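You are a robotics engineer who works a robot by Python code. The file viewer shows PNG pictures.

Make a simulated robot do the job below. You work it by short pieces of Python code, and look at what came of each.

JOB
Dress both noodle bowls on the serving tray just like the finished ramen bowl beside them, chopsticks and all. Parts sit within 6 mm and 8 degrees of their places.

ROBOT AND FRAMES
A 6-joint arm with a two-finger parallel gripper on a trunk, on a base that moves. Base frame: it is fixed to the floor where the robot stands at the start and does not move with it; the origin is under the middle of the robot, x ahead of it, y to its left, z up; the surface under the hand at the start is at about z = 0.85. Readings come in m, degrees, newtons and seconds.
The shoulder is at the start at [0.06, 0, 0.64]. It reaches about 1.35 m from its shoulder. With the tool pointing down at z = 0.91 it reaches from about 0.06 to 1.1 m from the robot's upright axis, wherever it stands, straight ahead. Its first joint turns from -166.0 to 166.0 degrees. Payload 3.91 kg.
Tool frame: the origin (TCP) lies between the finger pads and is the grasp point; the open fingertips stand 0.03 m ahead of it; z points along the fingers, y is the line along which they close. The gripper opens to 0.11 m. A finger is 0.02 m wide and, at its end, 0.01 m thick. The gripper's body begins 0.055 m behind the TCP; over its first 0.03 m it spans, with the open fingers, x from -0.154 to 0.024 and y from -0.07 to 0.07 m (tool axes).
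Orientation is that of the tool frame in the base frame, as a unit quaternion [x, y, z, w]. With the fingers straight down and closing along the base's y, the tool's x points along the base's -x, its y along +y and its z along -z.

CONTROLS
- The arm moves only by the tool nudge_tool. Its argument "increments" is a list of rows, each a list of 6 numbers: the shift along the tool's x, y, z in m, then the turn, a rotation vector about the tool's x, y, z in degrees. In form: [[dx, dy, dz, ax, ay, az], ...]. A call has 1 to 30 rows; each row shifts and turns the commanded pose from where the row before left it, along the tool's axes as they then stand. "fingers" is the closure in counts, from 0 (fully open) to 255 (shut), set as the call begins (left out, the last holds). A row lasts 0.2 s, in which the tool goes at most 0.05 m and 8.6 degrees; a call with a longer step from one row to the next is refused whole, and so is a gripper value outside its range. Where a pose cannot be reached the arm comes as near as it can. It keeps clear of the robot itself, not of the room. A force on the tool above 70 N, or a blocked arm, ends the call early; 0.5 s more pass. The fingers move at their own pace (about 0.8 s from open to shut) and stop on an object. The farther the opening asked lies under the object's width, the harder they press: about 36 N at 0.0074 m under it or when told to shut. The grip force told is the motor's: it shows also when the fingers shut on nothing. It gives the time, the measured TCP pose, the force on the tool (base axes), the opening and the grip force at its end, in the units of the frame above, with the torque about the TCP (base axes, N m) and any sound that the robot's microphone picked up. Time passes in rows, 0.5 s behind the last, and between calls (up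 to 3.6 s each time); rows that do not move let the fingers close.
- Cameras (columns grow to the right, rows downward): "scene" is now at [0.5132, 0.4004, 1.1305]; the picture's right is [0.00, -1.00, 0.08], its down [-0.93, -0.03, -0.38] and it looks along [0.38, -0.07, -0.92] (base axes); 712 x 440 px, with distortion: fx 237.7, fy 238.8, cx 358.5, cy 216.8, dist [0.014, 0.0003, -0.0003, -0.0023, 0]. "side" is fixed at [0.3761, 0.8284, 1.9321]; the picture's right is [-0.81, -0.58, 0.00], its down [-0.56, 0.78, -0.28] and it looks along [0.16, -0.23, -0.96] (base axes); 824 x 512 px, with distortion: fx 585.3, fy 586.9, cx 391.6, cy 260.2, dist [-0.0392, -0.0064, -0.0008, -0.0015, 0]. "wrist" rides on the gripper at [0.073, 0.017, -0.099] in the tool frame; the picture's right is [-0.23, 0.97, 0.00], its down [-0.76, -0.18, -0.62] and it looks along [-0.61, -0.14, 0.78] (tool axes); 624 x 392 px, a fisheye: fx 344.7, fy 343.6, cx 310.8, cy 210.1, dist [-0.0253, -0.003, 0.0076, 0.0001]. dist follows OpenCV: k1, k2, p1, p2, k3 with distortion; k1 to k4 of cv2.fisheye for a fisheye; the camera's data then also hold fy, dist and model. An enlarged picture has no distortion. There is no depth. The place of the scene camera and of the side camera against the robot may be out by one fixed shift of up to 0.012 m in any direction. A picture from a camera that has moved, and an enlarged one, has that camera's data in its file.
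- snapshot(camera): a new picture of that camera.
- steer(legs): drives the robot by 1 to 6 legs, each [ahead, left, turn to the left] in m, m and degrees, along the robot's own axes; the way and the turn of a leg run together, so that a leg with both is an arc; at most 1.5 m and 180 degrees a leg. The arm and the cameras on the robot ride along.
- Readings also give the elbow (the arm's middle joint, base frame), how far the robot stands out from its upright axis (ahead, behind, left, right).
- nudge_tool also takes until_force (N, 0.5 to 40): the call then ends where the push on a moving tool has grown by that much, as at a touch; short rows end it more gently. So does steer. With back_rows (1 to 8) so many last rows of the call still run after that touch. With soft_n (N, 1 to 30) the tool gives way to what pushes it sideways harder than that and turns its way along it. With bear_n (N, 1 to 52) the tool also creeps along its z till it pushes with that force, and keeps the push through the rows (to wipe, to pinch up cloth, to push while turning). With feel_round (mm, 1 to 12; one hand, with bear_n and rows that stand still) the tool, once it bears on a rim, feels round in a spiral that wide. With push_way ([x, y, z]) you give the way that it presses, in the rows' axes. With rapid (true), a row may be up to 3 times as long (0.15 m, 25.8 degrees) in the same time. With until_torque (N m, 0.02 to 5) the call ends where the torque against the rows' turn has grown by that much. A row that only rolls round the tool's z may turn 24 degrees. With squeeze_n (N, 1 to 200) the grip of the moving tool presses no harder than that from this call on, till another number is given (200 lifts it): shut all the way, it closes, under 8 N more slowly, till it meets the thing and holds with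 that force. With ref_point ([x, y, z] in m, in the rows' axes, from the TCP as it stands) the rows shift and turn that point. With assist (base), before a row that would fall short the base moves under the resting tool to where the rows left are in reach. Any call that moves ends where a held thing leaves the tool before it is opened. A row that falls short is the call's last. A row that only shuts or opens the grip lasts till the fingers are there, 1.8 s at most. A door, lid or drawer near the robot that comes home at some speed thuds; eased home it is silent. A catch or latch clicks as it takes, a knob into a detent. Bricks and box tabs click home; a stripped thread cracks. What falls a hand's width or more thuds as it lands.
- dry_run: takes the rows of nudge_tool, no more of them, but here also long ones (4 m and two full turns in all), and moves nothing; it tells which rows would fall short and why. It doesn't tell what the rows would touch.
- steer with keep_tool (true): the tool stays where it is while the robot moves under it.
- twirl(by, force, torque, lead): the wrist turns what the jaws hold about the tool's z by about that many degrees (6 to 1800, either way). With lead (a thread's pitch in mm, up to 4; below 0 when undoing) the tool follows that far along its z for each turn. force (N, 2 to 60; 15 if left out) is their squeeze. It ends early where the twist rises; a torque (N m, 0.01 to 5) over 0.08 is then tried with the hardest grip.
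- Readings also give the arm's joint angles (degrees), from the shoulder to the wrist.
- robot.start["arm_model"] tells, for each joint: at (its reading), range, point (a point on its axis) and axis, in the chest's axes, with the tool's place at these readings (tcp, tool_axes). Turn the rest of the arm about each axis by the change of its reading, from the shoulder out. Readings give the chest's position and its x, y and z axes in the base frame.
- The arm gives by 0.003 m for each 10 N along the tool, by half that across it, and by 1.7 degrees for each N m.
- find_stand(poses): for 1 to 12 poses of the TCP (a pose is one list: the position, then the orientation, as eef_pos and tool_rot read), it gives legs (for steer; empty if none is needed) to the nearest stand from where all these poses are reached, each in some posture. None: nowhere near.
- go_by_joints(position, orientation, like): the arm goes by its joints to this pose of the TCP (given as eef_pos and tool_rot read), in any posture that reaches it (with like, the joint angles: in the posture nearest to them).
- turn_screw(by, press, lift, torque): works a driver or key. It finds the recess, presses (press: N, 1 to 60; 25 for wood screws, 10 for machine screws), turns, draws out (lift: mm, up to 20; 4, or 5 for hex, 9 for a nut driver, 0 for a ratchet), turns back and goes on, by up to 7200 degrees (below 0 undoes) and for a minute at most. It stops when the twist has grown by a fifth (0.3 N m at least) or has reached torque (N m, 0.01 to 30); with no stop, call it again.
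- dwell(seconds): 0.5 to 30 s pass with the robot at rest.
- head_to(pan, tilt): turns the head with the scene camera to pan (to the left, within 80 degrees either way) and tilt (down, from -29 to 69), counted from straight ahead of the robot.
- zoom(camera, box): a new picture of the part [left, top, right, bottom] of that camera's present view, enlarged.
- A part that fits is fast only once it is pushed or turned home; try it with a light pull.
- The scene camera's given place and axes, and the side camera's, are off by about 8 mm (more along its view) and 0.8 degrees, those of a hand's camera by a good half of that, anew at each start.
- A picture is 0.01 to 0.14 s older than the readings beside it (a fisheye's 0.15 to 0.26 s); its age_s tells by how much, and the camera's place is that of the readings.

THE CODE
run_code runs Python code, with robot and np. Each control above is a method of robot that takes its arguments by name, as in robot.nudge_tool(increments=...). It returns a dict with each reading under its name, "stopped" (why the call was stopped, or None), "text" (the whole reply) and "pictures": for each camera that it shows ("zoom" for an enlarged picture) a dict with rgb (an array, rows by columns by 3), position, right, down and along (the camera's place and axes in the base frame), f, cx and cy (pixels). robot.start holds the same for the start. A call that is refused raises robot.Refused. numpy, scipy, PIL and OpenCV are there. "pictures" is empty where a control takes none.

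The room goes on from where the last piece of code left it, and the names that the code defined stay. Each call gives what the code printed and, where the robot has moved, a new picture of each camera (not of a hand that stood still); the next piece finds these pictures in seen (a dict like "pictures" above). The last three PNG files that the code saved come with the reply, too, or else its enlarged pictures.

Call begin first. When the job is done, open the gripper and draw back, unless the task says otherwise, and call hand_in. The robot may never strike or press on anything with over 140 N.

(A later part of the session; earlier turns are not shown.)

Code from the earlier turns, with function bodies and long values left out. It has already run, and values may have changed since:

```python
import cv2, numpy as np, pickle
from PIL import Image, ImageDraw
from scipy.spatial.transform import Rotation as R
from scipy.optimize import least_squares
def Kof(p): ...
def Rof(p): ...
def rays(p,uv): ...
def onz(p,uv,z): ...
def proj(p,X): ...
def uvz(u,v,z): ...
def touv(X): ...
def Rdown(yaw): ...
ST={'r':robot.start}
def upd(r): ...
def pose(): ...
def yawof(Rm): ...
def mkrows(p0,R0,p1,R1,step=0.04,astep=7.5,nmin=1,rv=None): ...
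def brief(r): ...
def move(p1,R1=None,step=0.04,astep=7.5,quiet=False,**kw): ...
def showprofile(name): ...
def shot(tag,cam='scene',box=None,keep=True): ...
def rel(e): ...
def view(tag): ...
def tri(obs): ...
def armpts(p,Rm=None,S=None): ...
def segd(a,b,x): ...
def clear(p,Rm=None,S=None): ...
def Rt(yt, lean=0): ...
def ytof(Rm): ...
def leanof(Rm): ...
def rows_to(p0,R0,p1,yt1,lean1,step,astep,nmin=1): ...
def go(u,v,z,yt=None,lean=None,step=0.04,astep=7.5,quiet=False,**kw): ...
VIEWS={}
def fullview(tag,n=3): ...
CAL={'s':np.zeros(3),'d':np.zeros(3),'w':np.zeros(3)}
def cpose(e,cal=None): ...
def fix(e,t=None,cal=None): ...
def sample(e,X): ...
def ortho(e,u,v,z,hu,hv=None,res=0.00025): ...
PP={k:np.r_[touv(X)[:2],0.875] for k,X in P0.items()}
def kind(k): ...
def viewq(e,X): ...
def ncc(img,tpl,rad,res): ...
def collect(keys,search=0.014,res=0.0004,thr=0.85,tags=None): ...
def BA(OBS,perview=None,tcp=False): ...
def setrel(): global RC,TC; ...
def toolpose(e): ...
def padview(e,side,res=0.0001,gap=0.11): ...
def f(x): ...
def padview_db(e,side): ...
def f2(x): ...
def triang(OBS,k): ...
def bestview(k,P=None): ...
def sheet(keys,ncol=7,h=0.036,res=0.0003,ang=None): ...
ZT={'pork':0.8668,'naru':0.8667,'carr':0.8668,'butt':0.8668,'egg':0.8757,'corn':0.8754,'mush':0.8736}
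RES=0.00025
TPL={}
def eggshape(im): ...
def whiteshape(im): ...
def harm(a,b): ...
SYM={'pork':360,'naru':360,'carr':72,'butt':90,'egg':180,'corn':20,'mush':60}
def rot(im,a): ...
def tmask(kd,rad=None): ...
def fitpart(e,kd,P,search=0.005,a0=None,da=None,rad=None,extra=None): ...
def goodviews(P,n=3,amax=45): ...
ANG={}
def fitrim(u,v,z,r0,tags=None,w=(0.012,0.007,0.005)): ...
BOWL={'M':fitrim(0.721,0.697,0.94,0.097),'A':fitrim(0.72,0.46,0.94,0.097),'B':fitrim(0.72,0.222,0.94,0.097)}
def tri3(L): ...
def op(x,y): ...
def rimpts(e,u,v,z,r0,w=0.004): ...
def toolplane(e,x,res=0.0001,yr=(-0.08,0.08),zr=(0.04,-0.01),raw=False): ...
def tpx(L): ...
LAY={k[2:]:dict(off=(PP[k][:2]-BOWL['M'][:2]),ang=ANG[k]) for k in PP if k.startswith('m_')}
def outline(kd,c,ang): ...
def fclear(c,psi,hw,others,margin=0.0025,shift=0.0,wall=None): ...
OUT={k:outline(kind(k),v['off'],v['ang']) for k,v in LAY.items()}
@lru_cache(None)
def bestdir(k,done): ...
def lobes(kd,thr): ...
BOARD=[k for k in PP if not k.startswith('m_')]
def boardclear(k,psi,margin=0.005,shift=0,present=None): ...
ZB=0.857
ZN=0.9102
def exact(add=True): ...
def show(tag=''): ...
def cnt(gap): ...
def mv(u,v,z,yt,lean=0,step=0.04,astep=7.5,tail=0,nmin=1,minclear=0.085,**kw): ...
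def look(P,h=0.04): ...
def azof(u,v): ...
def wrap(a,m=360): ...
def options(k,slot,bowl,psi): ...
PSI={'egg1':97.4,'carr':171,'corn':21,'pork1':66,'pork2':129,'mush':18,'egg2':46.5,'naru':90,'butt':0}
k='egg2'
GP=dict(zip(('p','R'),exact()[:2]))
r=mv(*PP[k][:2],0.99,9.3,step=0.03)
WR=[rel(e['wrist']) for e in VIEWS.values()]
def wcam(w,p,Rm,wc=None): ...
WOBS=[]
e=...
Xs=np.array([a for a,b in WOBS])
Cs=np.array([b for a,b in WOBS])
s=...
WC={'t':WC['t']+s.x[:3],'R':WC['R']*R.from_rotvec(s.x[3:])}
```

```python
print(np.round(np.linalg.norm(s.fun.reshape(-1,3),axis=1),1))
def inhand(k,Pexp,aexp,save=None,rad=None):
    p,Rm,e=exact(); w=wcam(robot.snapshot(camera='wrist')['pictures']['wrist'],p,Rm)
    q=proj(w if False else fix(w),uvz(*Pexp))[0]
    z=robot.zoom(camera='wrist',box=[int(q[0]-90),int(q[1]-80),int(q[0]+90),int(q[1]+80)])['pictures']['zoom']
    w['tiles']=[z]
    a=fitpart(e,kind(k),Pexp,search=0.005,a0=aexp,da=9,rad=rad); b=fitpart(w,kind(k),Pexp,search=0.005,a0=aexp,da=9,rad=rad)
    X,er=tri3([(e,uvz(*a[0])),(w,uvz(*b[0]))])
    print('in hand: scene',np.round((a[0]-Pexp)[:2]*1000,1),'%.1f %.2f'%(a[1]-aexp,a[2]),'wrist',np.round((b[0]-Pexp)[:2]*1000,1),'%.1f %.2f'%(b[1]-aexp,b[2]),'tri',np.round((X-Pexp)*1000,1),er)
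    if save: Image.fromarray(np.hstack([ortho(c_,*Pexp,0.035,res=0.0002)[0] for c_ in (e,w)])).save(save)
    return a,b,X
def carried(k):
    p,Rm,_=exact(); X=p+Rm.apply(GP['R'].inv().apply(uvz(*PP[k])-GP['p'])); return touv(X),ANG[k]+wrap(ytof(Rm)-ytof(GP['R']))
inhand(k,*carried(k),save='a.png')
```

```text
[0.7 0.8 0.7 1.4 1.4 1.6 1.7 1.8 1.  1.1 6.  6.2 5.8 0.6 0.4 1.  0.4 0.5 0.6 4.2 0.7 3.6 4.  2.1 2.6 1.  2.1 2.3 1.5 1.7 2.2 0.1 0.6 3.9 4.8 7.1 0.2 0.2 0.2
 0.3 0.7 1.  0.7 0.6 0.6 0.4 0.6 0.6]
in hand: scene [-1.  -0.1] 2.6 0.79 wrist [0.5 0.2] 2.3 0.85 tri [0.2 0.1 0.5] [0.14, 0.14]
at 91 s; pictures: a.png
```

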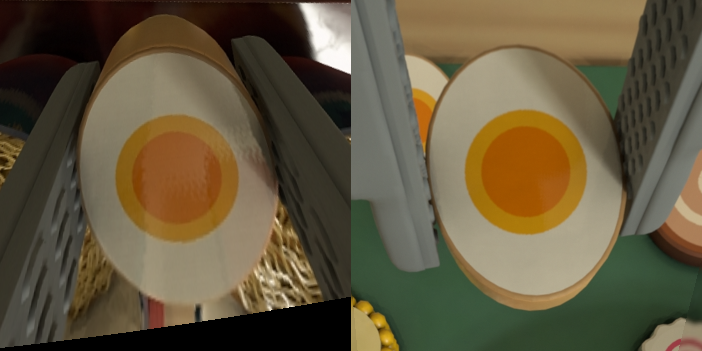

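```python
HOLD={}
def sethold(k,P,a):
    p,Rm,_=exact(); HOLD.update(k=k,Xt=Rm.inv().apply(uvz(*P)-p),da=a-ytof(Rm))
def target(slot,bowl,ypref,lean=0,dz=0):
    kd=kind(slot); yt=LAY[slot]['ang']-HOLD['da']; yt=ypref+wrap(yt-ypref,SYM[kd])
    z=ZN+ZT[kd]-ZB+(ZT['corn']-ZB if kd=='butt' else 0)+dz
    X=uvz(*(BOWL[bowl][:2]+LAY[slot]['off']),z)
    return touv(X-Rt(yt,lean).apply(HOLD['Xt'])),yt
def settle(P,yt,lean=0,tol=0.0006,n=3,**kw):
    for i in range(n):
        p,Rm,_=exact(); d=touv(p)-P
        if np.linalg.norm(d[:2])<tol and abs(d[2])<0.0012 and abs(wrap(ytof(Rm)-yt))<0.6 and abs(leanof(Rm)-lean)<0.7: break
        r=mv(*P,yt,lean,tail=1,**kw)
        if r['stopped']: break
Pe,ae=carried(k); sethold(k,Pe+[0.0001,0.0001,0],ae+2.0)
P,yt=target('egg1','B',7.4); print(P,yt)
mv(P[0],P[1],0.995,yt); mv(P[0],P[1],P[2]+0.012,yt,step=0.015,tail=1); settle(P+[0,0,0.012],yt); show()
```

```text
[0.6548 0.2248 0.9458] 5.085995116512104
 uvz [0.6548 0.2251 0.9575] yt 5.42 lean 0.29 roll -0.22 F [-0.5, -0.1, 0.0] gap 0.0391 gf 4.9 j7 -29.3 t 94.8
at 95 s; pictures: scene, wrist, side
```

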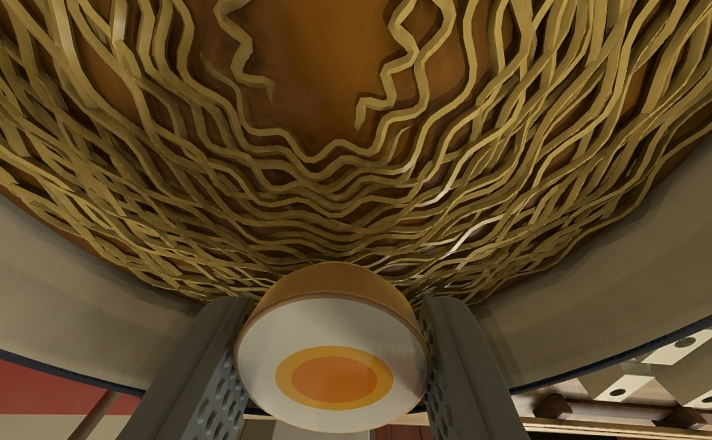

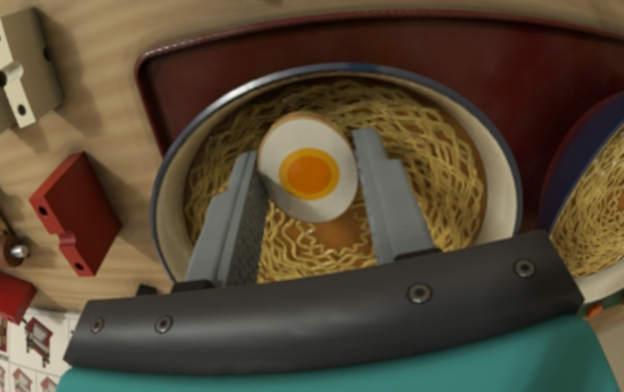

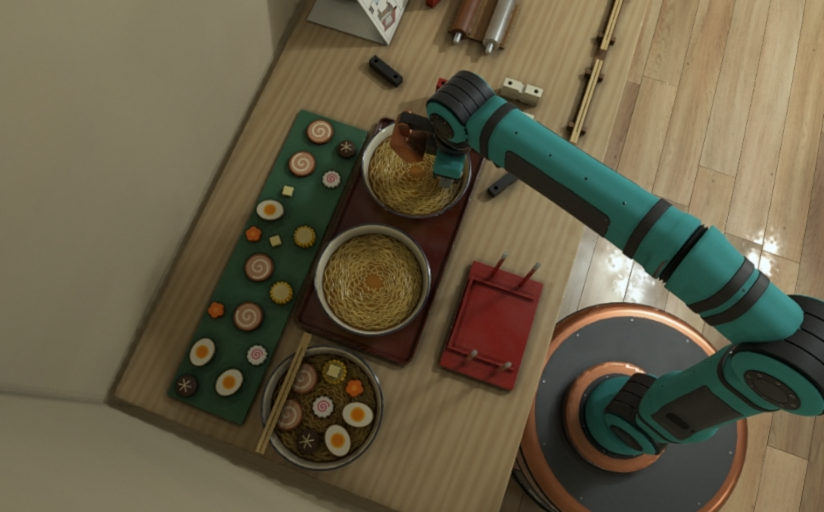

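```python
def vert(dz,step=0.004,tail=0,**kw):
    p,Rm,_=exact(); n=int(np.ceil(abs(dz)/step)); d=Rm.inv().apply([0,0,dz/n])
    r=upd(robot.nudge_tool(increments=[[float(x) for x in d]+[0,0,0]]*n+[[0.]*6]*tail,**kw))
    if r['stopped']: print('stopped:',r['stopped'])
    return r
def meanF():
    r=upd(robot.nudge_tool(increments=[[0.]*6]*3)); return r.get('mean force')
print(meanF())
p,Rm,_=exact(); vert(P[2]+0.0005-p[2],step=0.003,until_force=2.5); print(meanF()); show()
vert(-0.001,step=0.0005,until_force=2.5); print(meanF()); show()
```

```text
[0.31, 0.19, -0.11]
[-0.04, -0.26, 0.22]
 uvz [0.6553 0.2256 0.9455] yt 5.40 lean -0.12 roll -0.17 F [-1.0, -0.7, 0.0] gap 0.0391 gf 5.5 j7 -29.3 t 97.5 
[-0.17, 0.37, 1.28]
 uvz [0.6554 0.225  0.9455] yt 5.39 lean -0.11 roll -0.12 F [0.1, 1.3, 0.2] gap 0.0391 gf 4.5 j7 -29.4 t 99.0
at 99 s; pictures: scene, wrist, side
```

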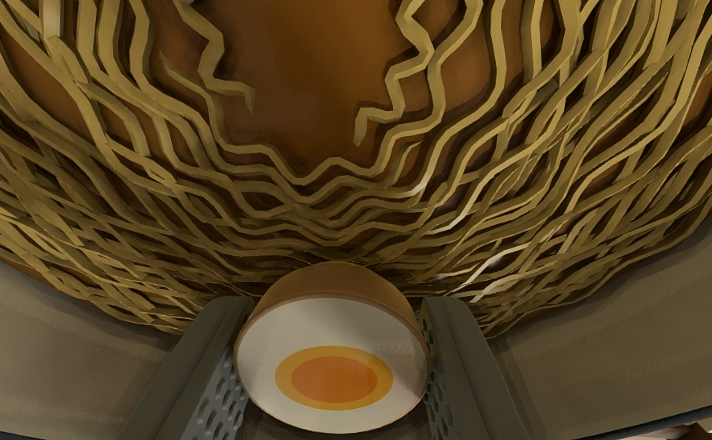

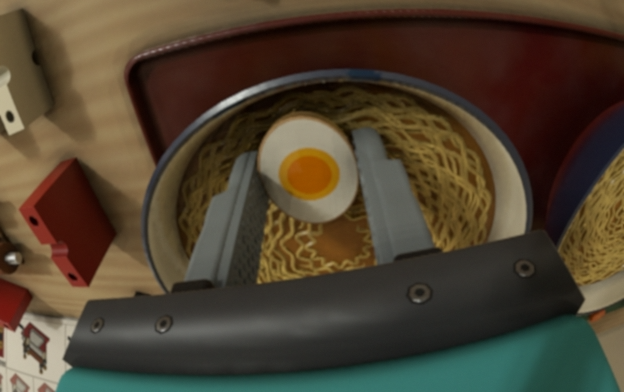

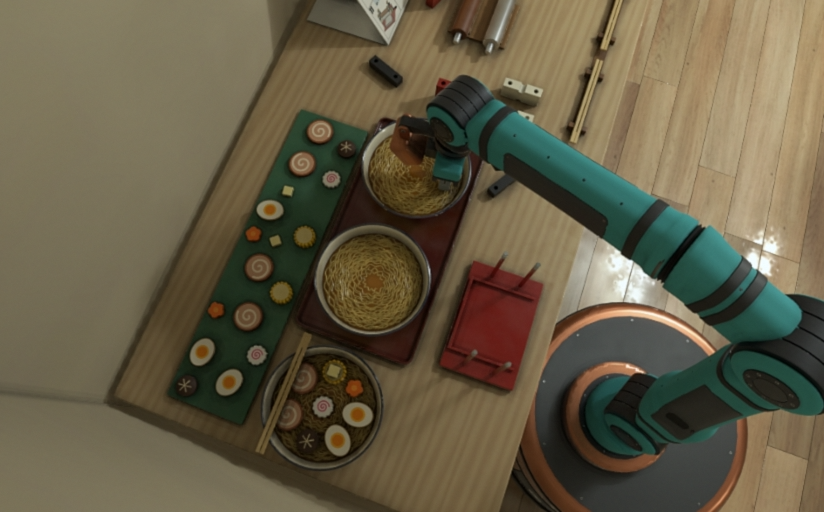

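```python
PLACED={}
def release(extra=0.005):
    g=ST['r']['finger_gap']; r=upd(robot.nudge_tool(increments=[[0.]*6],fingers=cnt(g+extra))); return r
def slotP(slot,bowl):
    kd=kind(slot); return np.r_[BOWL[bowl][:2]+LAY[slot]['off'],ZN+ZT[kd]-ZB+(ZT['corn']-ZB if kd=='butt' else 0)]
def check(slot,bowl,e=None,rad=None):
    P=slotP(slot,bowl); e=e or look(P); kd=kind(slot)
    X,a,s_=fitpart(e,kd,P,search=0.006,a0=LAY[slot]['ang'],da=15 if SYM[kd]>30 else 10,rad=rad)
    print('CHECK',bowl,slot,'err mm',np.round((X-P)[:2]*1000,1),'deg %.1f'%wrap(a-LAY[slot]['ang'],SYM[kd]),'score %.2f'%s_); PLACED[bowl,slot]=(X,a); return X,a
release(); show('open'); vert(0.02,step=0.005); vert(0.05,step=0.025,tail=1); show(); check('egg1','B'); BOARD.remove(k)
```

```text
open uvz [0.6556 0.2252 0.9439] yt 5.39 lean -0.03 roll -0.07 F [0.1, 0.4, 0.4] gap 0.0438 gf 0.1 j7 -29.4 t 99.6 
 uvz [0.6564 0.2246 1.0148] yt 5.40 lean -0.08 roll -0.10 F [0.2, 0.5, 0.5] gap 0.0438 gf 0.2 j7 -29.4 t 101.7 
CHECK B egg1 err mm [ 0.5 -0.4] deg -0.6 score 0.99
at 102 s; pictures: scene, wrist, side, 297_zoom.png
```

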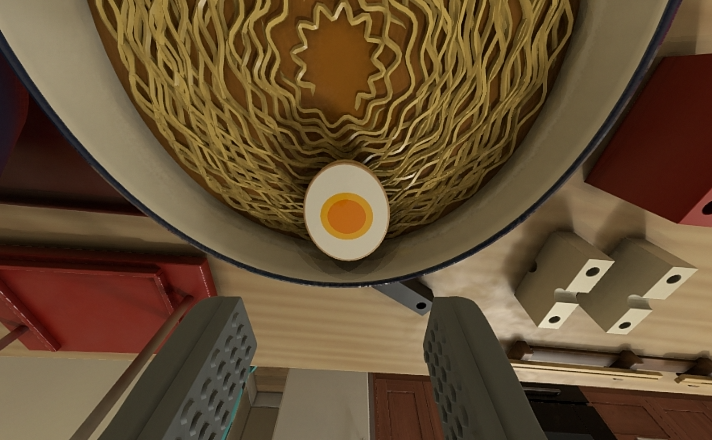

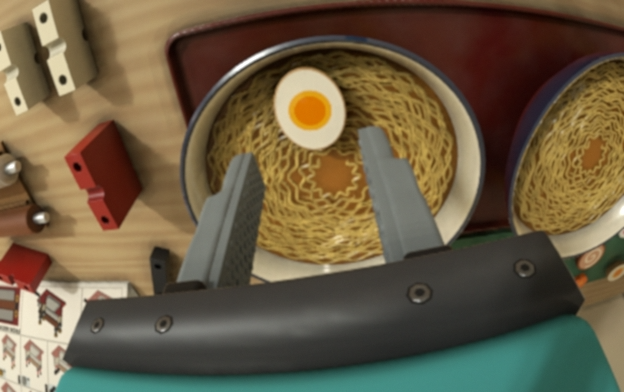

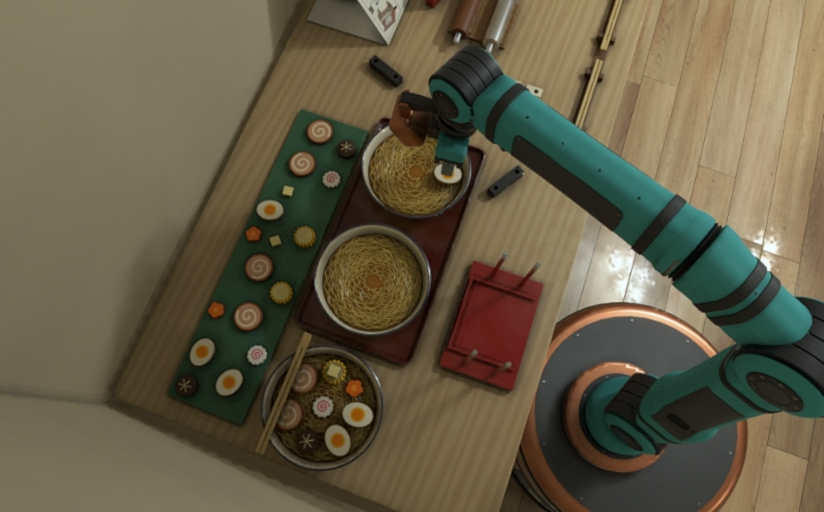

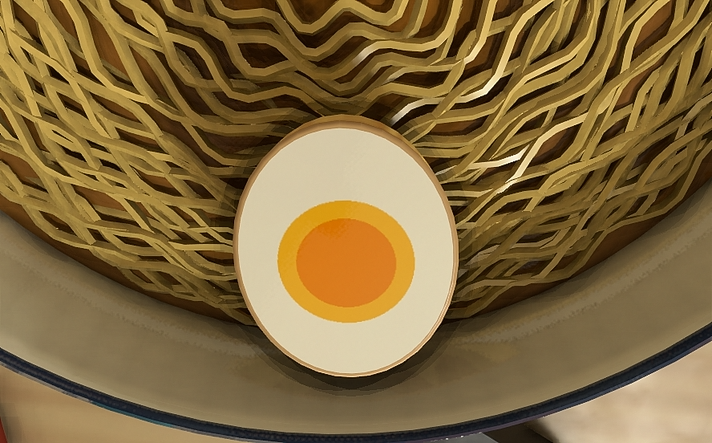

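```python
WID={'pork':0.054,'naru':0.0356,'carr':0.029,'corn':0.0405,'mush':0.0366,'butt':0.0185,'egg':0.0402}
TIP={'pork':0.002,'naru':0.002,'carr':0.002,'corn':0.005,'mush':0.002,'butt':0.002,'egg':0.005}
def pick(k,yt,lean=0,shift=0.0,tip=None,margin=0.005,sq=8,minclear=0.085):
    kd=kind(k); tip=TIP[kd] if tip is None else tip
    print('board clearance',round(boardclear(k,yt+90,margin=margin)*1000,1))
    def tp(h):
        X=uvz(PP[k][0],PP[k][1],ZB+h+0.01*abs(np.sin(np.radians(lean))))+Rt(yt).apply([shift,0,0])
        return touv(X-Rt(yt,lean).apply([0,0,0.03 if lean==0 else 0.028]))+[0,0,0 if lean==0 else 0.002]
    P=tp(tip)
    mv(P[0],P[1],0.99,yt,lean,fingers=cnt(WID[kd]+2*margin),tail=1,minclear=minclear)
    X,a,s_=fitpart(look(PP[k]),kd,PP[k],a0=ANG[k],da=9); print('seen',np.round((X-PP[k])[:2]*1000,1),round(a-ANG[k],1),round(s_,2))
    assert np.linalg.norm(X-PP[k])<0.002
    H=np.r_[P[:2],P[2]-tip+0.024]
    r=mv(*H,yt,lean,step=0.02,tail=1,minclear=minclear); assert not r['stopped']
    settle(H,yt,lean,minclear=minclear)
    p,Rm,_=exact(); r=vert(P[2]-p[2],step=0.008,until_force=4); assert not r['stopped']
    p,Rm,_=exact(); print('down err',np.round((touv(p)-P)*1000,1))
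    if abs(p[2]-P[2])>0.0009: vert(P[2]-p[2],until_force=4)
    r=upd(robot.nudge_tool(increments=[[0.]*6],fingers=255,squeeze_n=sq)); upd(robot.nudge_tool(increments=[[0.]*6])); show('closed')
    GP.update(zip(('p','R'),exact()[:2]))
    vert(0.012,step=0.006); p,Rm,_=exact(); vert(0.995-p[2],step=0.03,tail=2); show('lifted')
    Pe,ae=carried(k); res=inhand(k,Pe,ae,save='a.png'); return Pe,ae,res
def place(slot,bowl,ypref,lean=0,extra=0.005,go_down=True):
    P,yt=target(slot,bowl,ypref,lean); print('target',P,yt)
    placed=[outline(kind(s_),X[:2]-BOWL[bowl][:2],a) for (b,s_),(X,a) in PLACED.items() if b==bowl and s_!=slot]
    if slot!='butt':
        c=touv(uvz(*P)+Rt(yt,lean).apply([0,0,0.028]))[:2]-BOWL[bowl][:2]
        print('finger clearance',round(1000*fclear(c,yt+90,(ST['r']['finger_gap']+0.001)/2,placed,margin=extra/2,wall=0.0905),1))
    r=mv(P[0],P[1],0.995,yt,lean); assert not r['stopped']
    H=P+[0,0,0.022 if slot!='butt' else 0.012]
    r=mv(*H,yt,lean,step=0.015,tail=1); assert not r['stopped']
    settle(H,yt,lean); show('above')
    HOLD.update(P=P,yt=yt,lean=lean)
    if go_down: finish(slot,bowl,extra)
def finish(slot,bowl,extra=0.005):
    P,yt,lean=HOLD['P'],HOLD['yt'],HOLD['lean']
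    p,Rm,_=exact(); r=vert(P[2]+0.004-p[2],step=0.005,until_force=2.5); assert not r['stopped']
    p,Rm,_=exact(); d=touv(p)-P
    if np.linalg.norm(d[:2])>0.0009: mv(P[0],P[1],p[2],yt,lean,tail=1,until_force=2.5); p,Rm,_=exact()
    r=vert(P[2]+0.0002-p[2],step=0.002,until_force=2.5); print('F',meanF()); p,Rm,_=exact(); print('down err',np.round((touv(p)-P)*1000,1))
    assert p[2]-P[2]<0.002
    release(extra); show('open'); vert(0.024,step=0.006); p,Rm,_=exact(); vert(1.02-p[2],step=0.025,tail=2)
    check(slot,bowl); BOARD.remove(HOLD['k']) if HOLD['k'] in BOARD else None
print([(s_,round(1000*fclear(LAY['carr']['off'],179.5,0.0142,[OUT['egg1']],shift=s_,wall=0.0905),1)) for s_ in (-0.003,-0.002,0,0.002,0.003)])
res=pick('carr1',-11.9)
```

```text
[(-0.003, np.float64(5.1)), (-0.002, np.float64(4.4)), (0, np.float64(3.1)), (0.002, np.float64(1.8)), (0.003, np.float64(1.1))]
board clearance 5.3
seen [ 0.5 -0.9] 0.0 0.97
down err [ 0.1 -0.6  0.4]
closed uvz [0.9712 0.4436 0.8898] yt -11.50 lean 0.02 roll 0.08 F [0.0, -1.2, 0.4] gap 0.0269 gf 7.5 j7 9.3 t 109.6 
lifted uvz [0.9698 0.4436 0.9946] yt -11.50 lean 0.01 roll 0.10 F [-0.3, 0.0, 0.2] gap 0.0269 gf 8.5 j7 9.3 t 111.7 
in hand: scene [ 1.  -0.3] 1.7 0.47 wrist [-8.6  1.4] 20.5 0.36 tri [-6.3  1.  -4.4] [0.78, 0.78]
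at 112 s; pictures: scene, wrist, side, a.png
```

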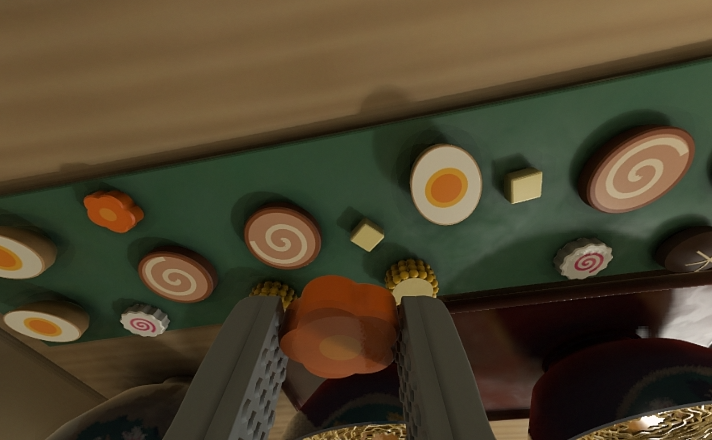

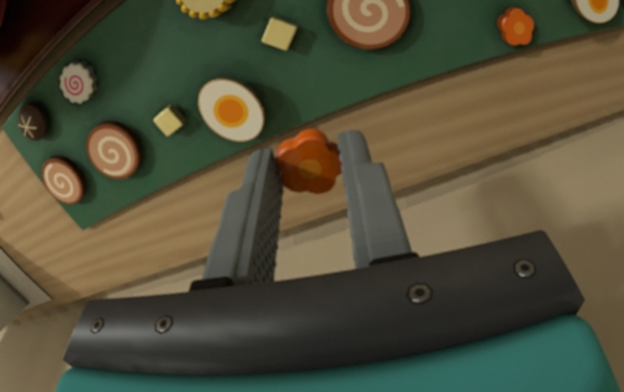

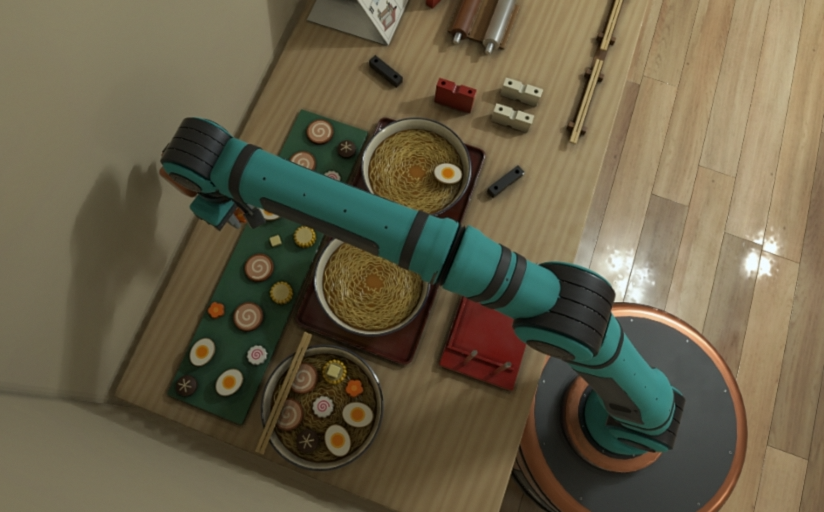

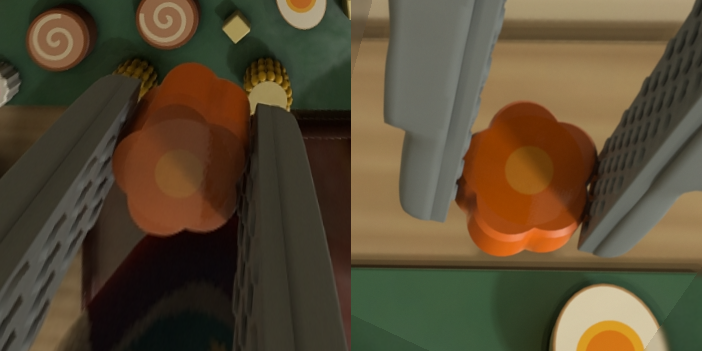

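```python
Pe,ae,_=res; sethold('carr1',Pe+[0.0006,-0.0007,0],ae-0.7)
place('carr','B',89.5)
```

```text
target [0.6761 0.1854 0.943 ] 90.62952241095165
finger clearance 2.7
above uvz [0.6767 0.1851 0.9648] yt 90.64 lean 0.13 roll -0.00 F [0.3, -0.2, 0.2] gap 0.0269 gf 7.8 j7 -117.1 t 117.5 
F [-0.03, -0.37, -0.05]
down err [-1.4 -0.3  0.2]
open uvz [0.6749 0.1854 0.9437] yt 90.65 lean 0.09 roll 0.06 F [0.1, -0.2, -0.5] gap 0.0318 gf 0.0 j7 -117.1 t 121.8 
CHECK B carr err mm [-1.1  0.1] deg 0.5 score 0.91
at 124 s; pictures: scene, wrist, side, 362_zoom.png
```

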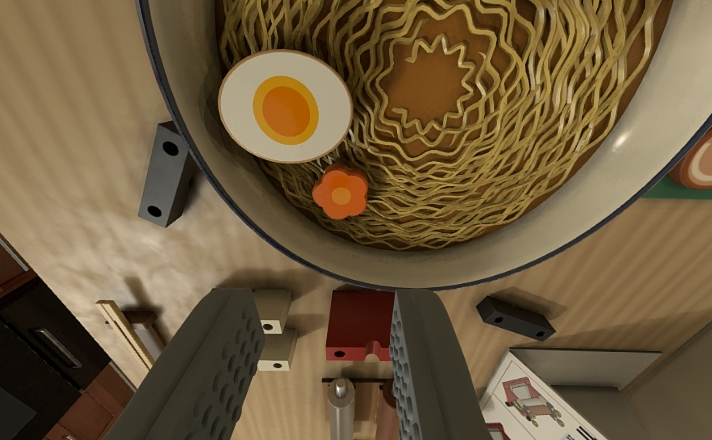

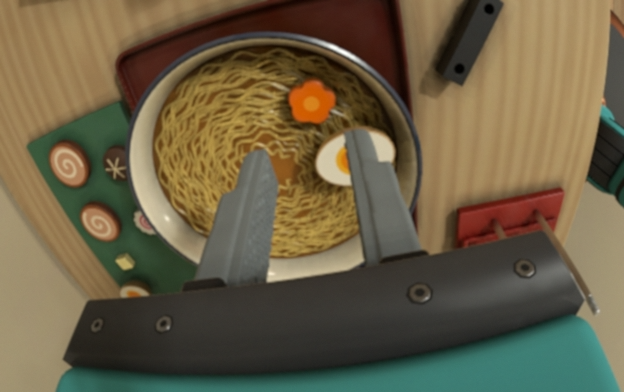

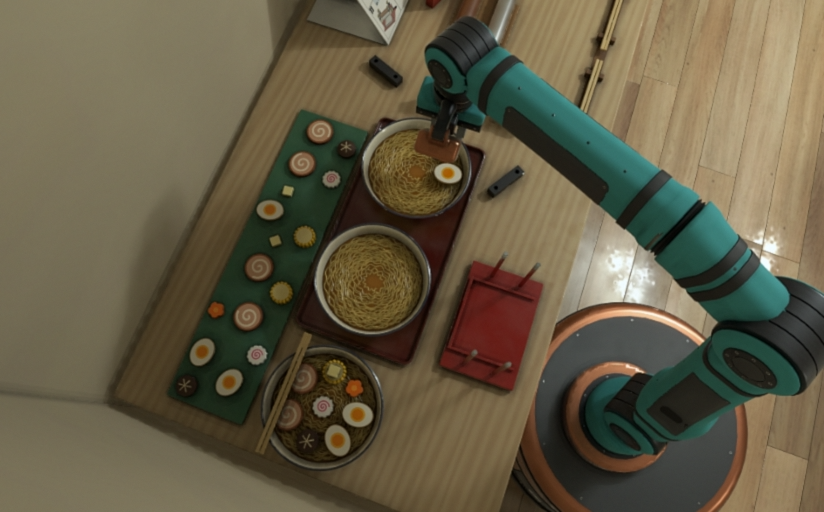

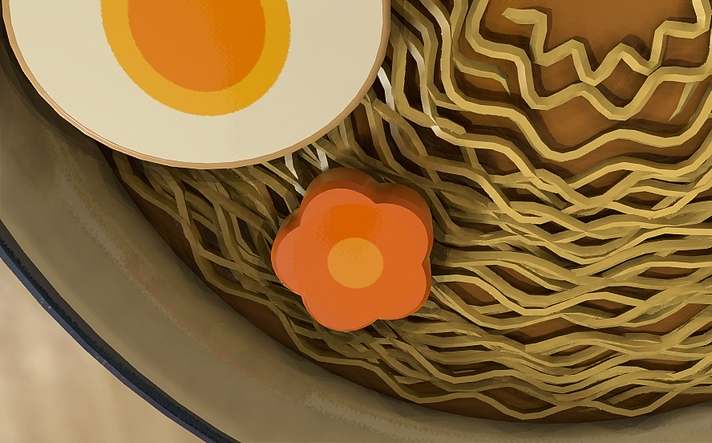

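```python
def settle(P,yt,lean=0,tol=0.0007,n=3,gain=0.6,**kw):
    for i in range(n):
        p,Rm,_=exact(); d=touv(p)-P; dy=wrap(ytof(Rm)-yt); dl=leanof(Rm)-lean
        if np.linalg.norm(d[:2])<tol and abs(d[2])<0.002 and abs(dy)<0.8 and abs(dl)<0.8: break
        r=mv(*(P+d*(1-gain)),yt+dy*0.5,lean+dl*0.7,tail=1,**kw)
        if r['stopped']: break
def finish(slot,bowl,extra=0.005):
    P,yt,lean=HOLD['P'],HOLD['yt'],HOLD['lean']
    p,Rm,_=exact(); r=vert(P[2]+0.004-p[2],step=0.005,until_force=2.5); assert not r['stopped']
    p,Rm,_=exact(); d=touv(p)-P
    if np.linalg.norm(d[:2])>0.001:
        upd(robot.nudge_tool(increments=[[float(x) for x in Rm.inv().apply(uvz(-d[0]*0.6,-d[1]*0.6,0))]+[0,0,0],[0.]*6],until_force=2.5)); p,Rm,_=exact()
    r=vert(P[2]+0.0002-p[2],step=0.002,until_force=2.5); print('F',meanF()); p,Rm,_=exact(); print('down err',np.round((touv(p)-P)*1000,1))
    assert p[2]-P[2]<0.002
    release(extra); show('open'); vert(0.024,step=0.006); p,Rm,_=exact(); vert(1.02-p[2],step=0.025,tail=2)
    check(slot,bowl); BOARD.remove(HOLD['k']) if HOLD['k'] in BOARD else None
res=pick('corn1',-9.3)
```

```text
board clearance 23.7
seen [ 0.4 -0.1] 0.2 0.87
down err [-0.6 -0.4  0.5]
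closed uvz [0.8744 0.4154 0.8927] yt -9.13 lean -0.26 roll -0.10 F [-0.1, -0.3, -0.4] gap 0.0389 gf 8.5 j7 4.7 t 132.0 
lifted uvz [0.8737 0.415  0.9956] yt -9.13 lean -0.28 roll -0.09 F [-0.1, 0.0, 0.0] gap 0.0389 gf 9.0 j7 4.6 t 134.2 
in hand: scene [-4.   1.4] 9.2 0.39 wrist [ 0.3 -0.3] -0.0 0.37 tri [-0.6  0.4  1.7] [0.23, 0.23]
at 134 s; pictures: scene, wrist, side, a.png
```

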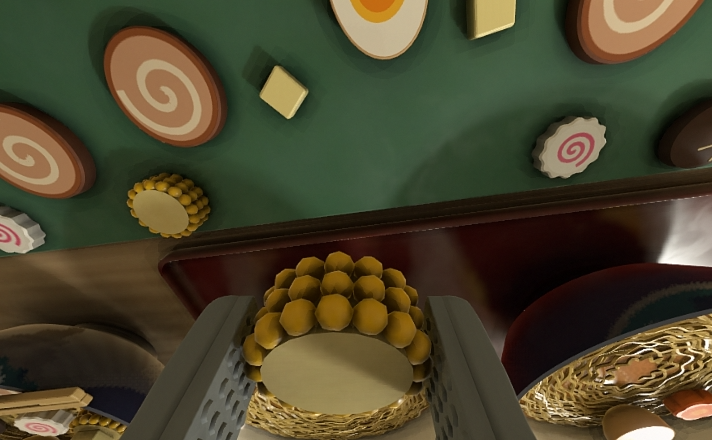

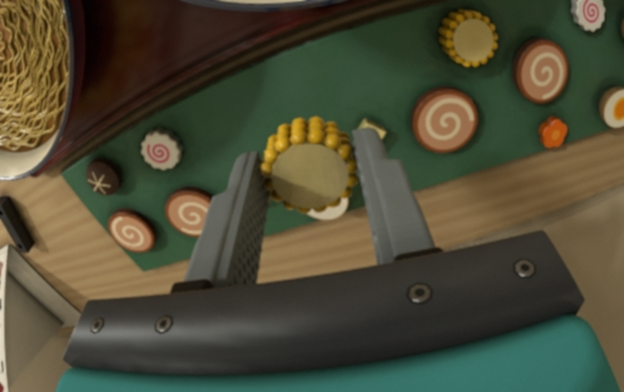

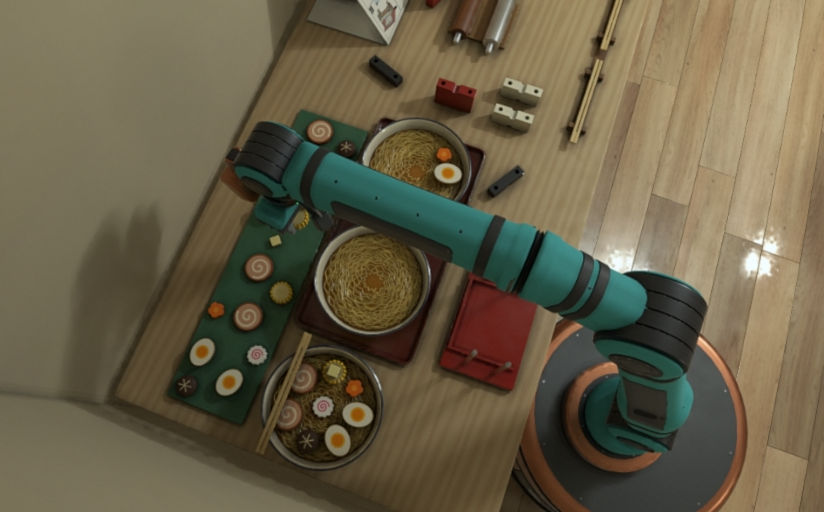

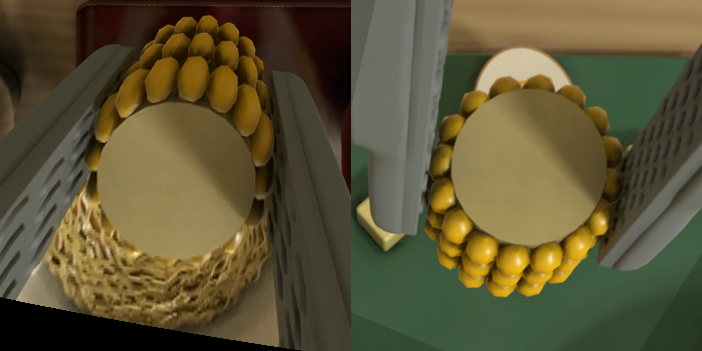

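```python
Pe,ae,_=res; sethold('corn1',Pe+[0.0004,-0.0003,0],ae)
place('corn','B',-69)
```

```text
target [0.717  0.1721 0.9459] -68.8395999978368
finger clearance 3.6
above uvz [0.7173 0.1722 0.9678] yt -68.74 lean 0.16 roll 0.15 F [-0.6, 0.1, 0.0] gap 0.0389 gf 9.3 j7 42.7 t 137.6 
F [0.14, 0.31, -0.29]
down err [ 1.  -0.6  1.2]
open uvz [0.7179 0.1714 0.9475] yt -68.74 lean 0.21 roll 0.09 F [1.1, -0.1, -0.5] gap 0.0436 gf 0.1 j7 42.7 t 141.0 
CHECK B corn err mm [ 0.5 -1.3] deg 0.2 score 0.85
at 143 s; pictures: scene, wrist, side, 419_zoom.png
```

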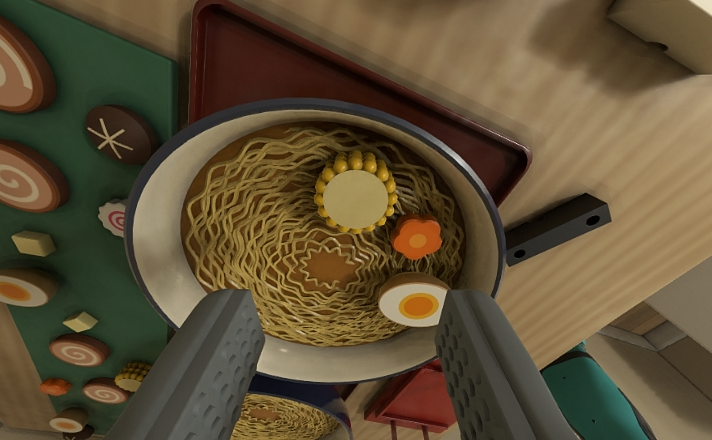

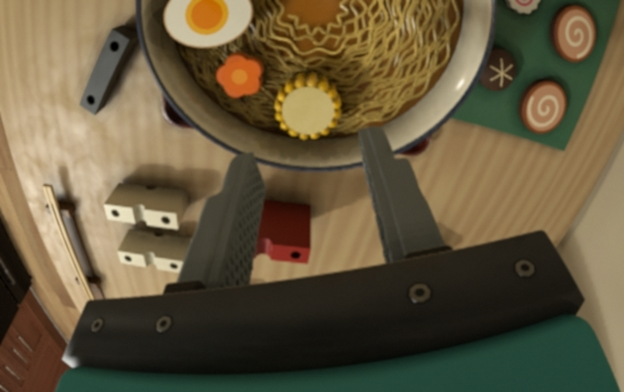

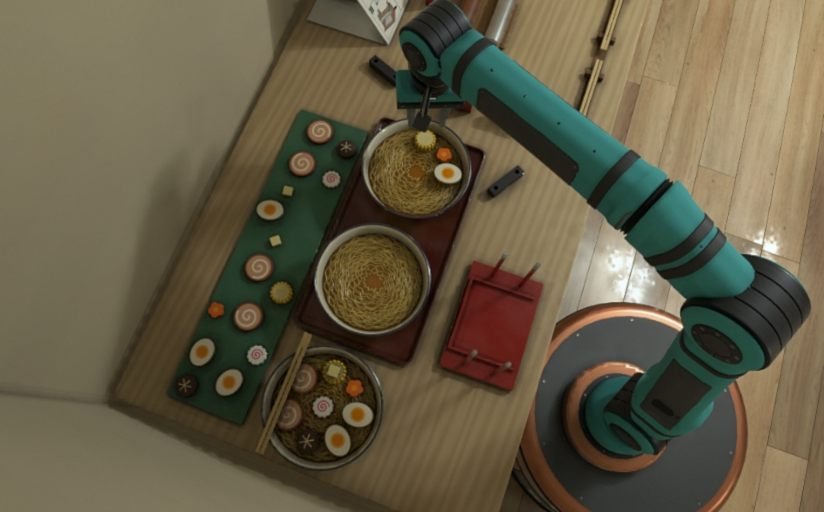

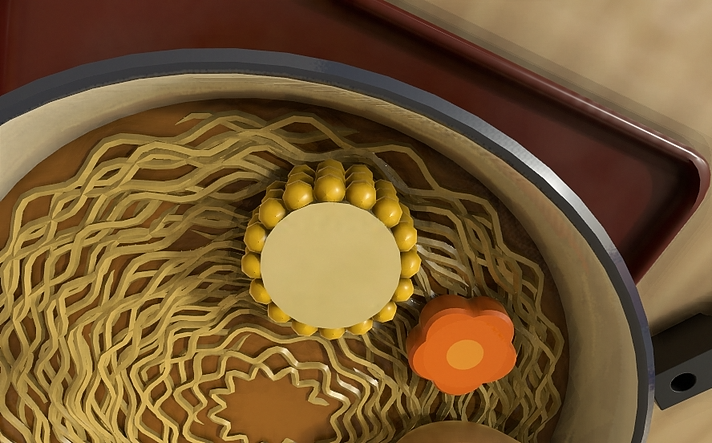

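```python
for k_,sl,b in [('pork2','pork1','B'),('pork1','pork2','B'),('pork2','pork2','B'),('pork4','pork1','A'),('pork3','pork2','A'),('pork3','pork1','A'),('pork4','pork2','A'),('pork1','pork1','A'),('pork1','pork2','A'),('pork3','pork1','B'),('pork4','pork1','B')]:
    print(k_,sl,b,options(k_,sl,b,PSI[sl]),round(azof(*PP[k_][:2])),round(azof(*(BOWL[b][:2]+LAY[sl]['off']))))
```

```text
pork2 pork1 B [(74.7, -67.5, -24.0, 12.9)] -13 -22
pork1 pork2 B [(86.9, 44.6, -141.0, 10.4), (147.1, -135.4, 39.0, 10.4)] -18 -17
pork2 pork2 B [(15.9, -4.2, 39.0, 8.8)] -13 -17
pork4 pork1 A [(19.8, -12.6, -24.0, 12.4)] 8 -4
pork3 pork2 A [(82.7, -40.4, -141.0, 11.1), (151.3, 139.6, 39.0, 11.1)] 2 2
pork3 pork1 A [(83.5, 76.3, -24.0, 4.2)] 2 -4
pork4 pork2 A [(62.4, 50.7, 39.0, 12.6), (171.6, -129.3, -141.0, 12.6)] 8 2
pork1 pork1 A [] -18 -4
pork1 pork2 A [(86.9, 44.6, -141.0, 10.4), (147.1, -135.4, 39.0, 10.4)] -18 2
pork3 pork1 B [(83.5, 76.3, -24.0, 4.2)] 2 -22
pork4 pork1 B [(19.8, -12.6, -24.0, 12.4)] 8 -22
at 143 s; pictures: none, as the robot has not moved
```

```python
res=pick('pork2',-67.5)
```

```text
board clearance 12.9
seen [0.1 0.1] -0.1 0.96
down err [-0.5 -0.1 -0.4]
closed uvz [0.9396 0.2746 0.8885] yt -67.66 lean 0.14 roll -0.02 F [0.0, 0.6, 0.4] gap 0.0529 gf 8.9 j7 54.2 t 150.2 
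lifted uvz [0.9394 0.2753 0.9946] yt -67.66 lean 0.13 roll -0.02 F [-0.4, 0.2, -0.2] gap 0.0529 gf 9.1 j7 54.3 t 152.4 
in hand: scene [0.5 0.4] -1.8 0.53 wrist [ 1.3 -0.6] -5.2 0.52 tri [ 1.  -0.4  0.5] [0.23, 0.23]
at 152 s; pictures: scene, wrist, side, a.png
```

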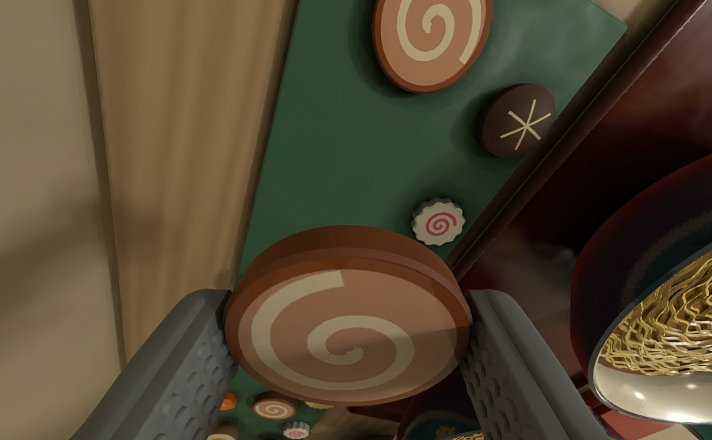

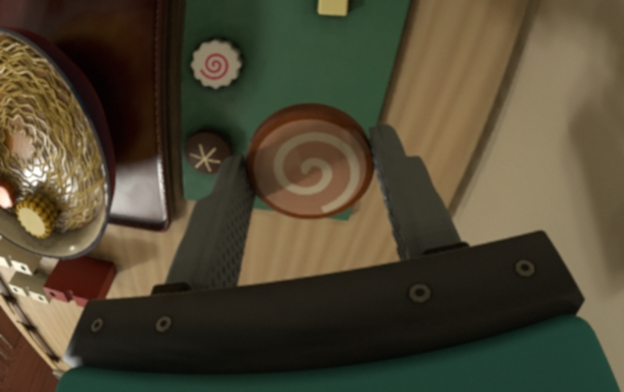

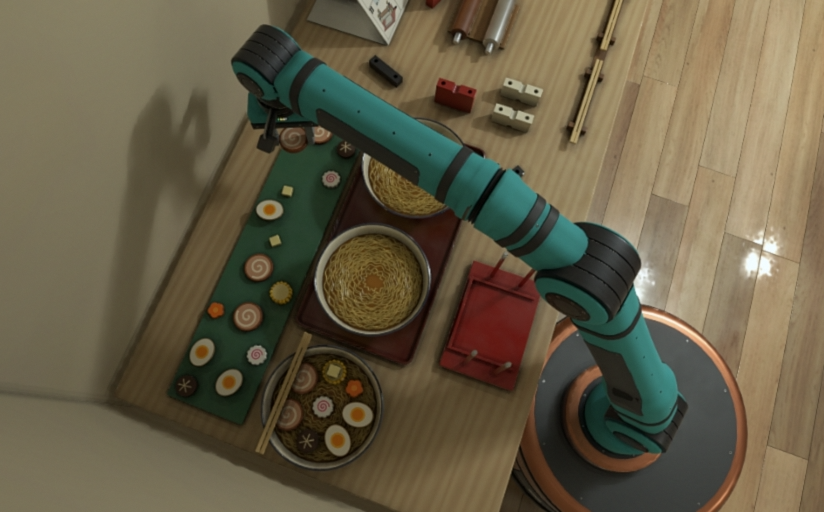

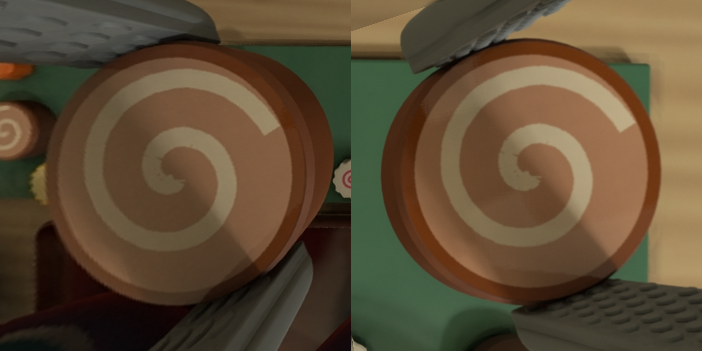

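```python
for k_ in ('m_pork1','m_pork2'):
    out=[]
    for t in ('v6','v10','v7','v2','v8'):
        e=VIEWS[t]; o=touv(cpose(e)[0]); P=PP[k_]
        ue=min(o[0]+(0.7795-o[0])*(P[2]-o[2])/(zz-o[2]) for zz in (0.927,0.932))-0.002
        c=TPL['pork'].shape[0]//2; uu=P[0]-(np.arange(2*c+1)-c)*RES; ex=np.repeat((uu<ue)[:,None],2*c+1,1)
        X,a,s_=fitpart(e,'pork',P,search=0.001,a0=43,da=3,extra=ex,rad=0.0225); out.append((X,a,s_)); print(k_,t,np.round((X-P)[:2]*1000,1),round(a,1),round(s_,2),round((ue-P[0])*1000))
    LAY[k_[2:]]['ang']=float(np.median([o[1] for o in out]))
Pe,ae,_=res; sethold('pork2',Pe+[0.0006,0,0],ae)
place('pork1','B',-24)
```

```text
m_pork1 v6 [-0. -0.] 46.5 0.73 16
m_pork1 v10 [-0.3 -0.1] 46.8 0.73 14
m_pork1 v7 [-0.2  0. ] 45.0 0.76 11
m_pork1 v2 [-0.  0.] 47.0 0.75 9
m_pork1 v8 [-0.   0.1] 48.4 0.85 7
m_pork2 v6 [-0.1  0. ] 45.5 0.72 15
m_pork2 v10 [-0.2 -0.1] 43.6 0.75 13
m_pork2 v7 [-0.1  0.1] 44.4 0.8 11
m_pork2 v2 [ 0.1 -0.1] 46.9 0.78 8
m_pork2 v8 [-0.1  0.1] 45.0 0.87 7
target [0.7659 0.2005 0.9417] -20.831448872142346
finger clearance 3.5
above uvz [0.7657 0.2006 0.9636] yt -20.95 lean -0.24 roll -0.16 F [-1.0, -0.3, 0.1] gap 0.0529 gf 9.4 j7 -1.2 t 156.0 
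F [0.07, -0.21, -0.11]
down err [ 0.6 -0.1  1.4]
open uvz [0.7667 0.2    0.9425] yt -20.45 lean -0.17 roll -0.15 F [-0.1, 0.5, -0.5] gap 0.058 gf 0.0 j7 -1.7 t 159.4 
CHECK B pork1 err mm [ 0.8 -0.4] deg -0.1 score 0.96
at 162 s; pictures: scene, wrist, side, 476_zoom.png
```

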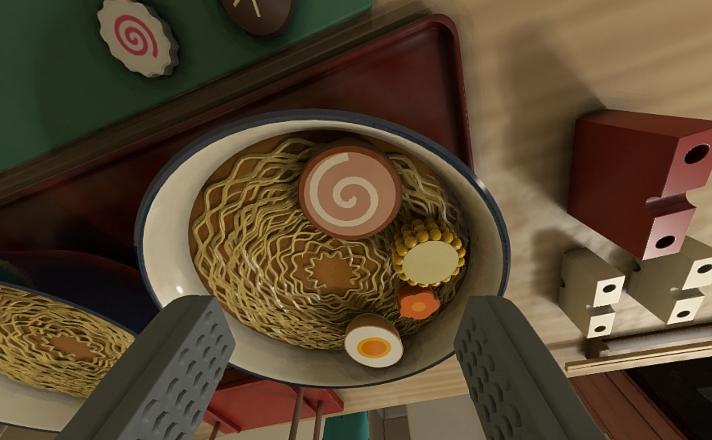

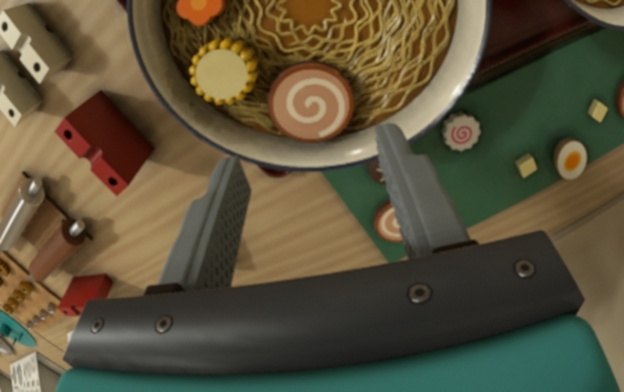

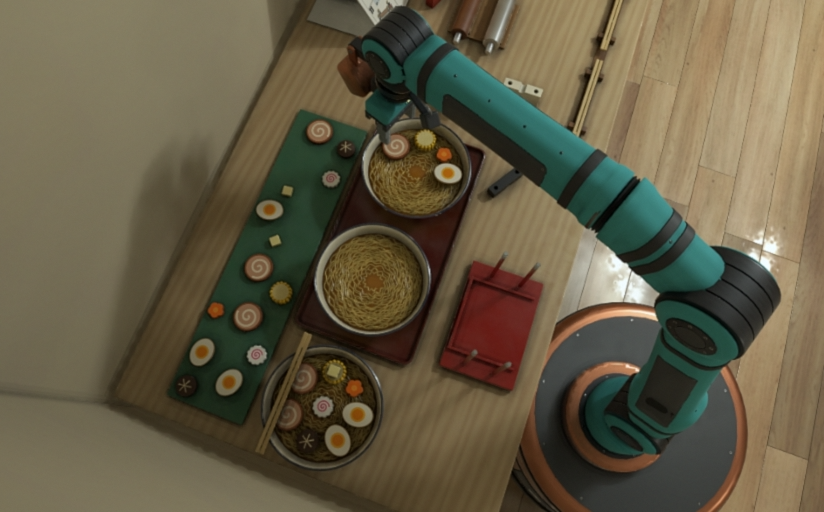

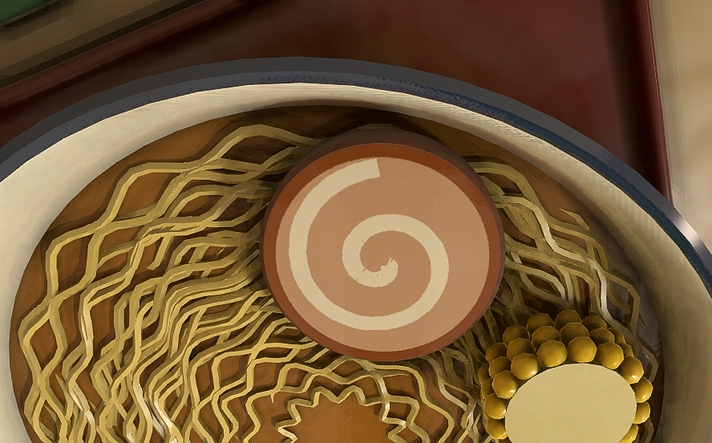

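```python
import inspect
_ortho=ortho
def chroma(im):
    g=im.astype(np.float32)+3; return np.clip(g/g.sum(2,keepdims=True)*400,0,255)
def fitc(e,kd,P,**kw):
    global ortho
    T=TPL[kd]; TPL[kd]=chroma(T)
    def o2(*a,**k_):
        im,ok=_ortho(*a,**k_); return chroma(im),ok
    ortho=o2
    try: return _fitpart(e,kd,P,**kw)
    finally: ortho=_ortho; TPL[kd]=T
_fitpart=fitpart
def fitpart(e,kd,P,**kw):
    return fitc(e,kd,P,**kw) if kd in('pork','naru','carr') else _fitpart(e,kd,P,**kw)
for k_ in ('m_pork1','m_pork2'):
    out=[]
    for t in ('v6','v10','v7','v2','v8'):
        e=VIEWS[t]; o=touv(cpose(e)[0]); P=PP[k_]
        ue=min(o[0]+(0.7795-o[0])*(P[2]-o[2])/(zz-o[2]) for zz in (0.927,0.932))-0.002
        c=TPL['pork'].shape[0]//2; uu=P[0]-(np.arange(2*c+1)-c)*RES; ex=np.repeat((uu<ue)[:,None],2*c+1,1)
        X,a,s_=fitpart(e,'pork',P,search=0.001,a0=43,da=3,extra=ex,rad=0.0225); out.append((X,a,s_)); print(k_,t,np.round((X-P)[:2]*1000,1),round(a,1),round(s_,2))
    LAY[k_[2:]]['ang']=float(np.median([o[1] for o in out]))
for k_ in ('pork1','pork3','pork4','carr2','naru1','naru2','m_naru','m_carr'):
    print(k_,round(ANG[k_],1),[(round(a,1),round(s_,2)) for X,a,s_ in [fitpart(VIEWS[t],kind(k_),PP[k_],search=0.002,a0=ANG[k_],da=3) for t in goodviews(PP[k_])]])
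res=pick('pork1',42.5)
```

```text
m_pork1 v6 [ 0. -0.] 46.4 0.98
m_pork1 v10 [-0.2 -0.1] 46.5 0.98
m_pork1 v7 [-0.  0.] 46.3 0.98
m_pork1 v2 [-0.  0.] 46.4 0.99
m_pork1 v8 [-0.1  0.1] 46.7 0.99
m_pork2 v6 [ 0. -0.] 46.1 0.98
m_pork2 v10 [-0.2 -0.1] 44.7 0.98
m_pork2 v7 [0.  0.1] 46.0 0.98
m_pork2 v2 [ 0.1 -0.1] 46.2 0.99
m_pork2 v8 [-0.   0.1] 45.9 0.99
pork1 -131.2 [(-131.7, 0.99), (-131.4, 0.99)]
pork3 143.8 [(143.8, 0.99), (143.8, 0.99), (143.8, 0.99)]
pork4 54.9 [(54.8, 0.99), (54.9, 0.99), (54.9, 0.99)]
carr2 0.0 [(0.0, 1.0), (0.1, 0.67)]
naru1 0.0 [(0.0, 1.0), (-0.1, 1.0), (0.1, 1.0)]
naru2 -4.4 [(-4.5, 1.0), (-4.4, 1.0), (-5.7, 1.0)]
m_naru -4.8 [(-5.1, 0.99), (-5.2, 0.99), (-5.1, 1.0)]
m_carr 9.0 [(8.6, 0.79), (10.0, 0.77), (8.6, 0.72)]
board clearance 11.6
seen [0.9 0.3] -0.1 0.98
down err [ 0.8 -1.2 -0.8]
closed uvz [0.9336 0.1943 0.8883] yt 42.74 lean -0.31 roll 0.06 F [-0.4, 0.4, 1.1] gap 0.053 gf 9.9 j7 -61.4 t 168.7 
lifted uvz [0.9321 0.1956 0.9956] yt 42.73 lean -0.32 roll 0.05 F [-0.2, -0.6, -0.7] gap 0.053 gf 9.0 j7 -61.3 t 170.9 
in hand: scene [ 2.  -0.2] 1.2 0.37 wrist [2.2 0.3] -0.4 0.98 tri [2.2 0.1 0.2] [0.17, 0.17]
at 171 s; pictures: scene, wrist, side, a.png
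```

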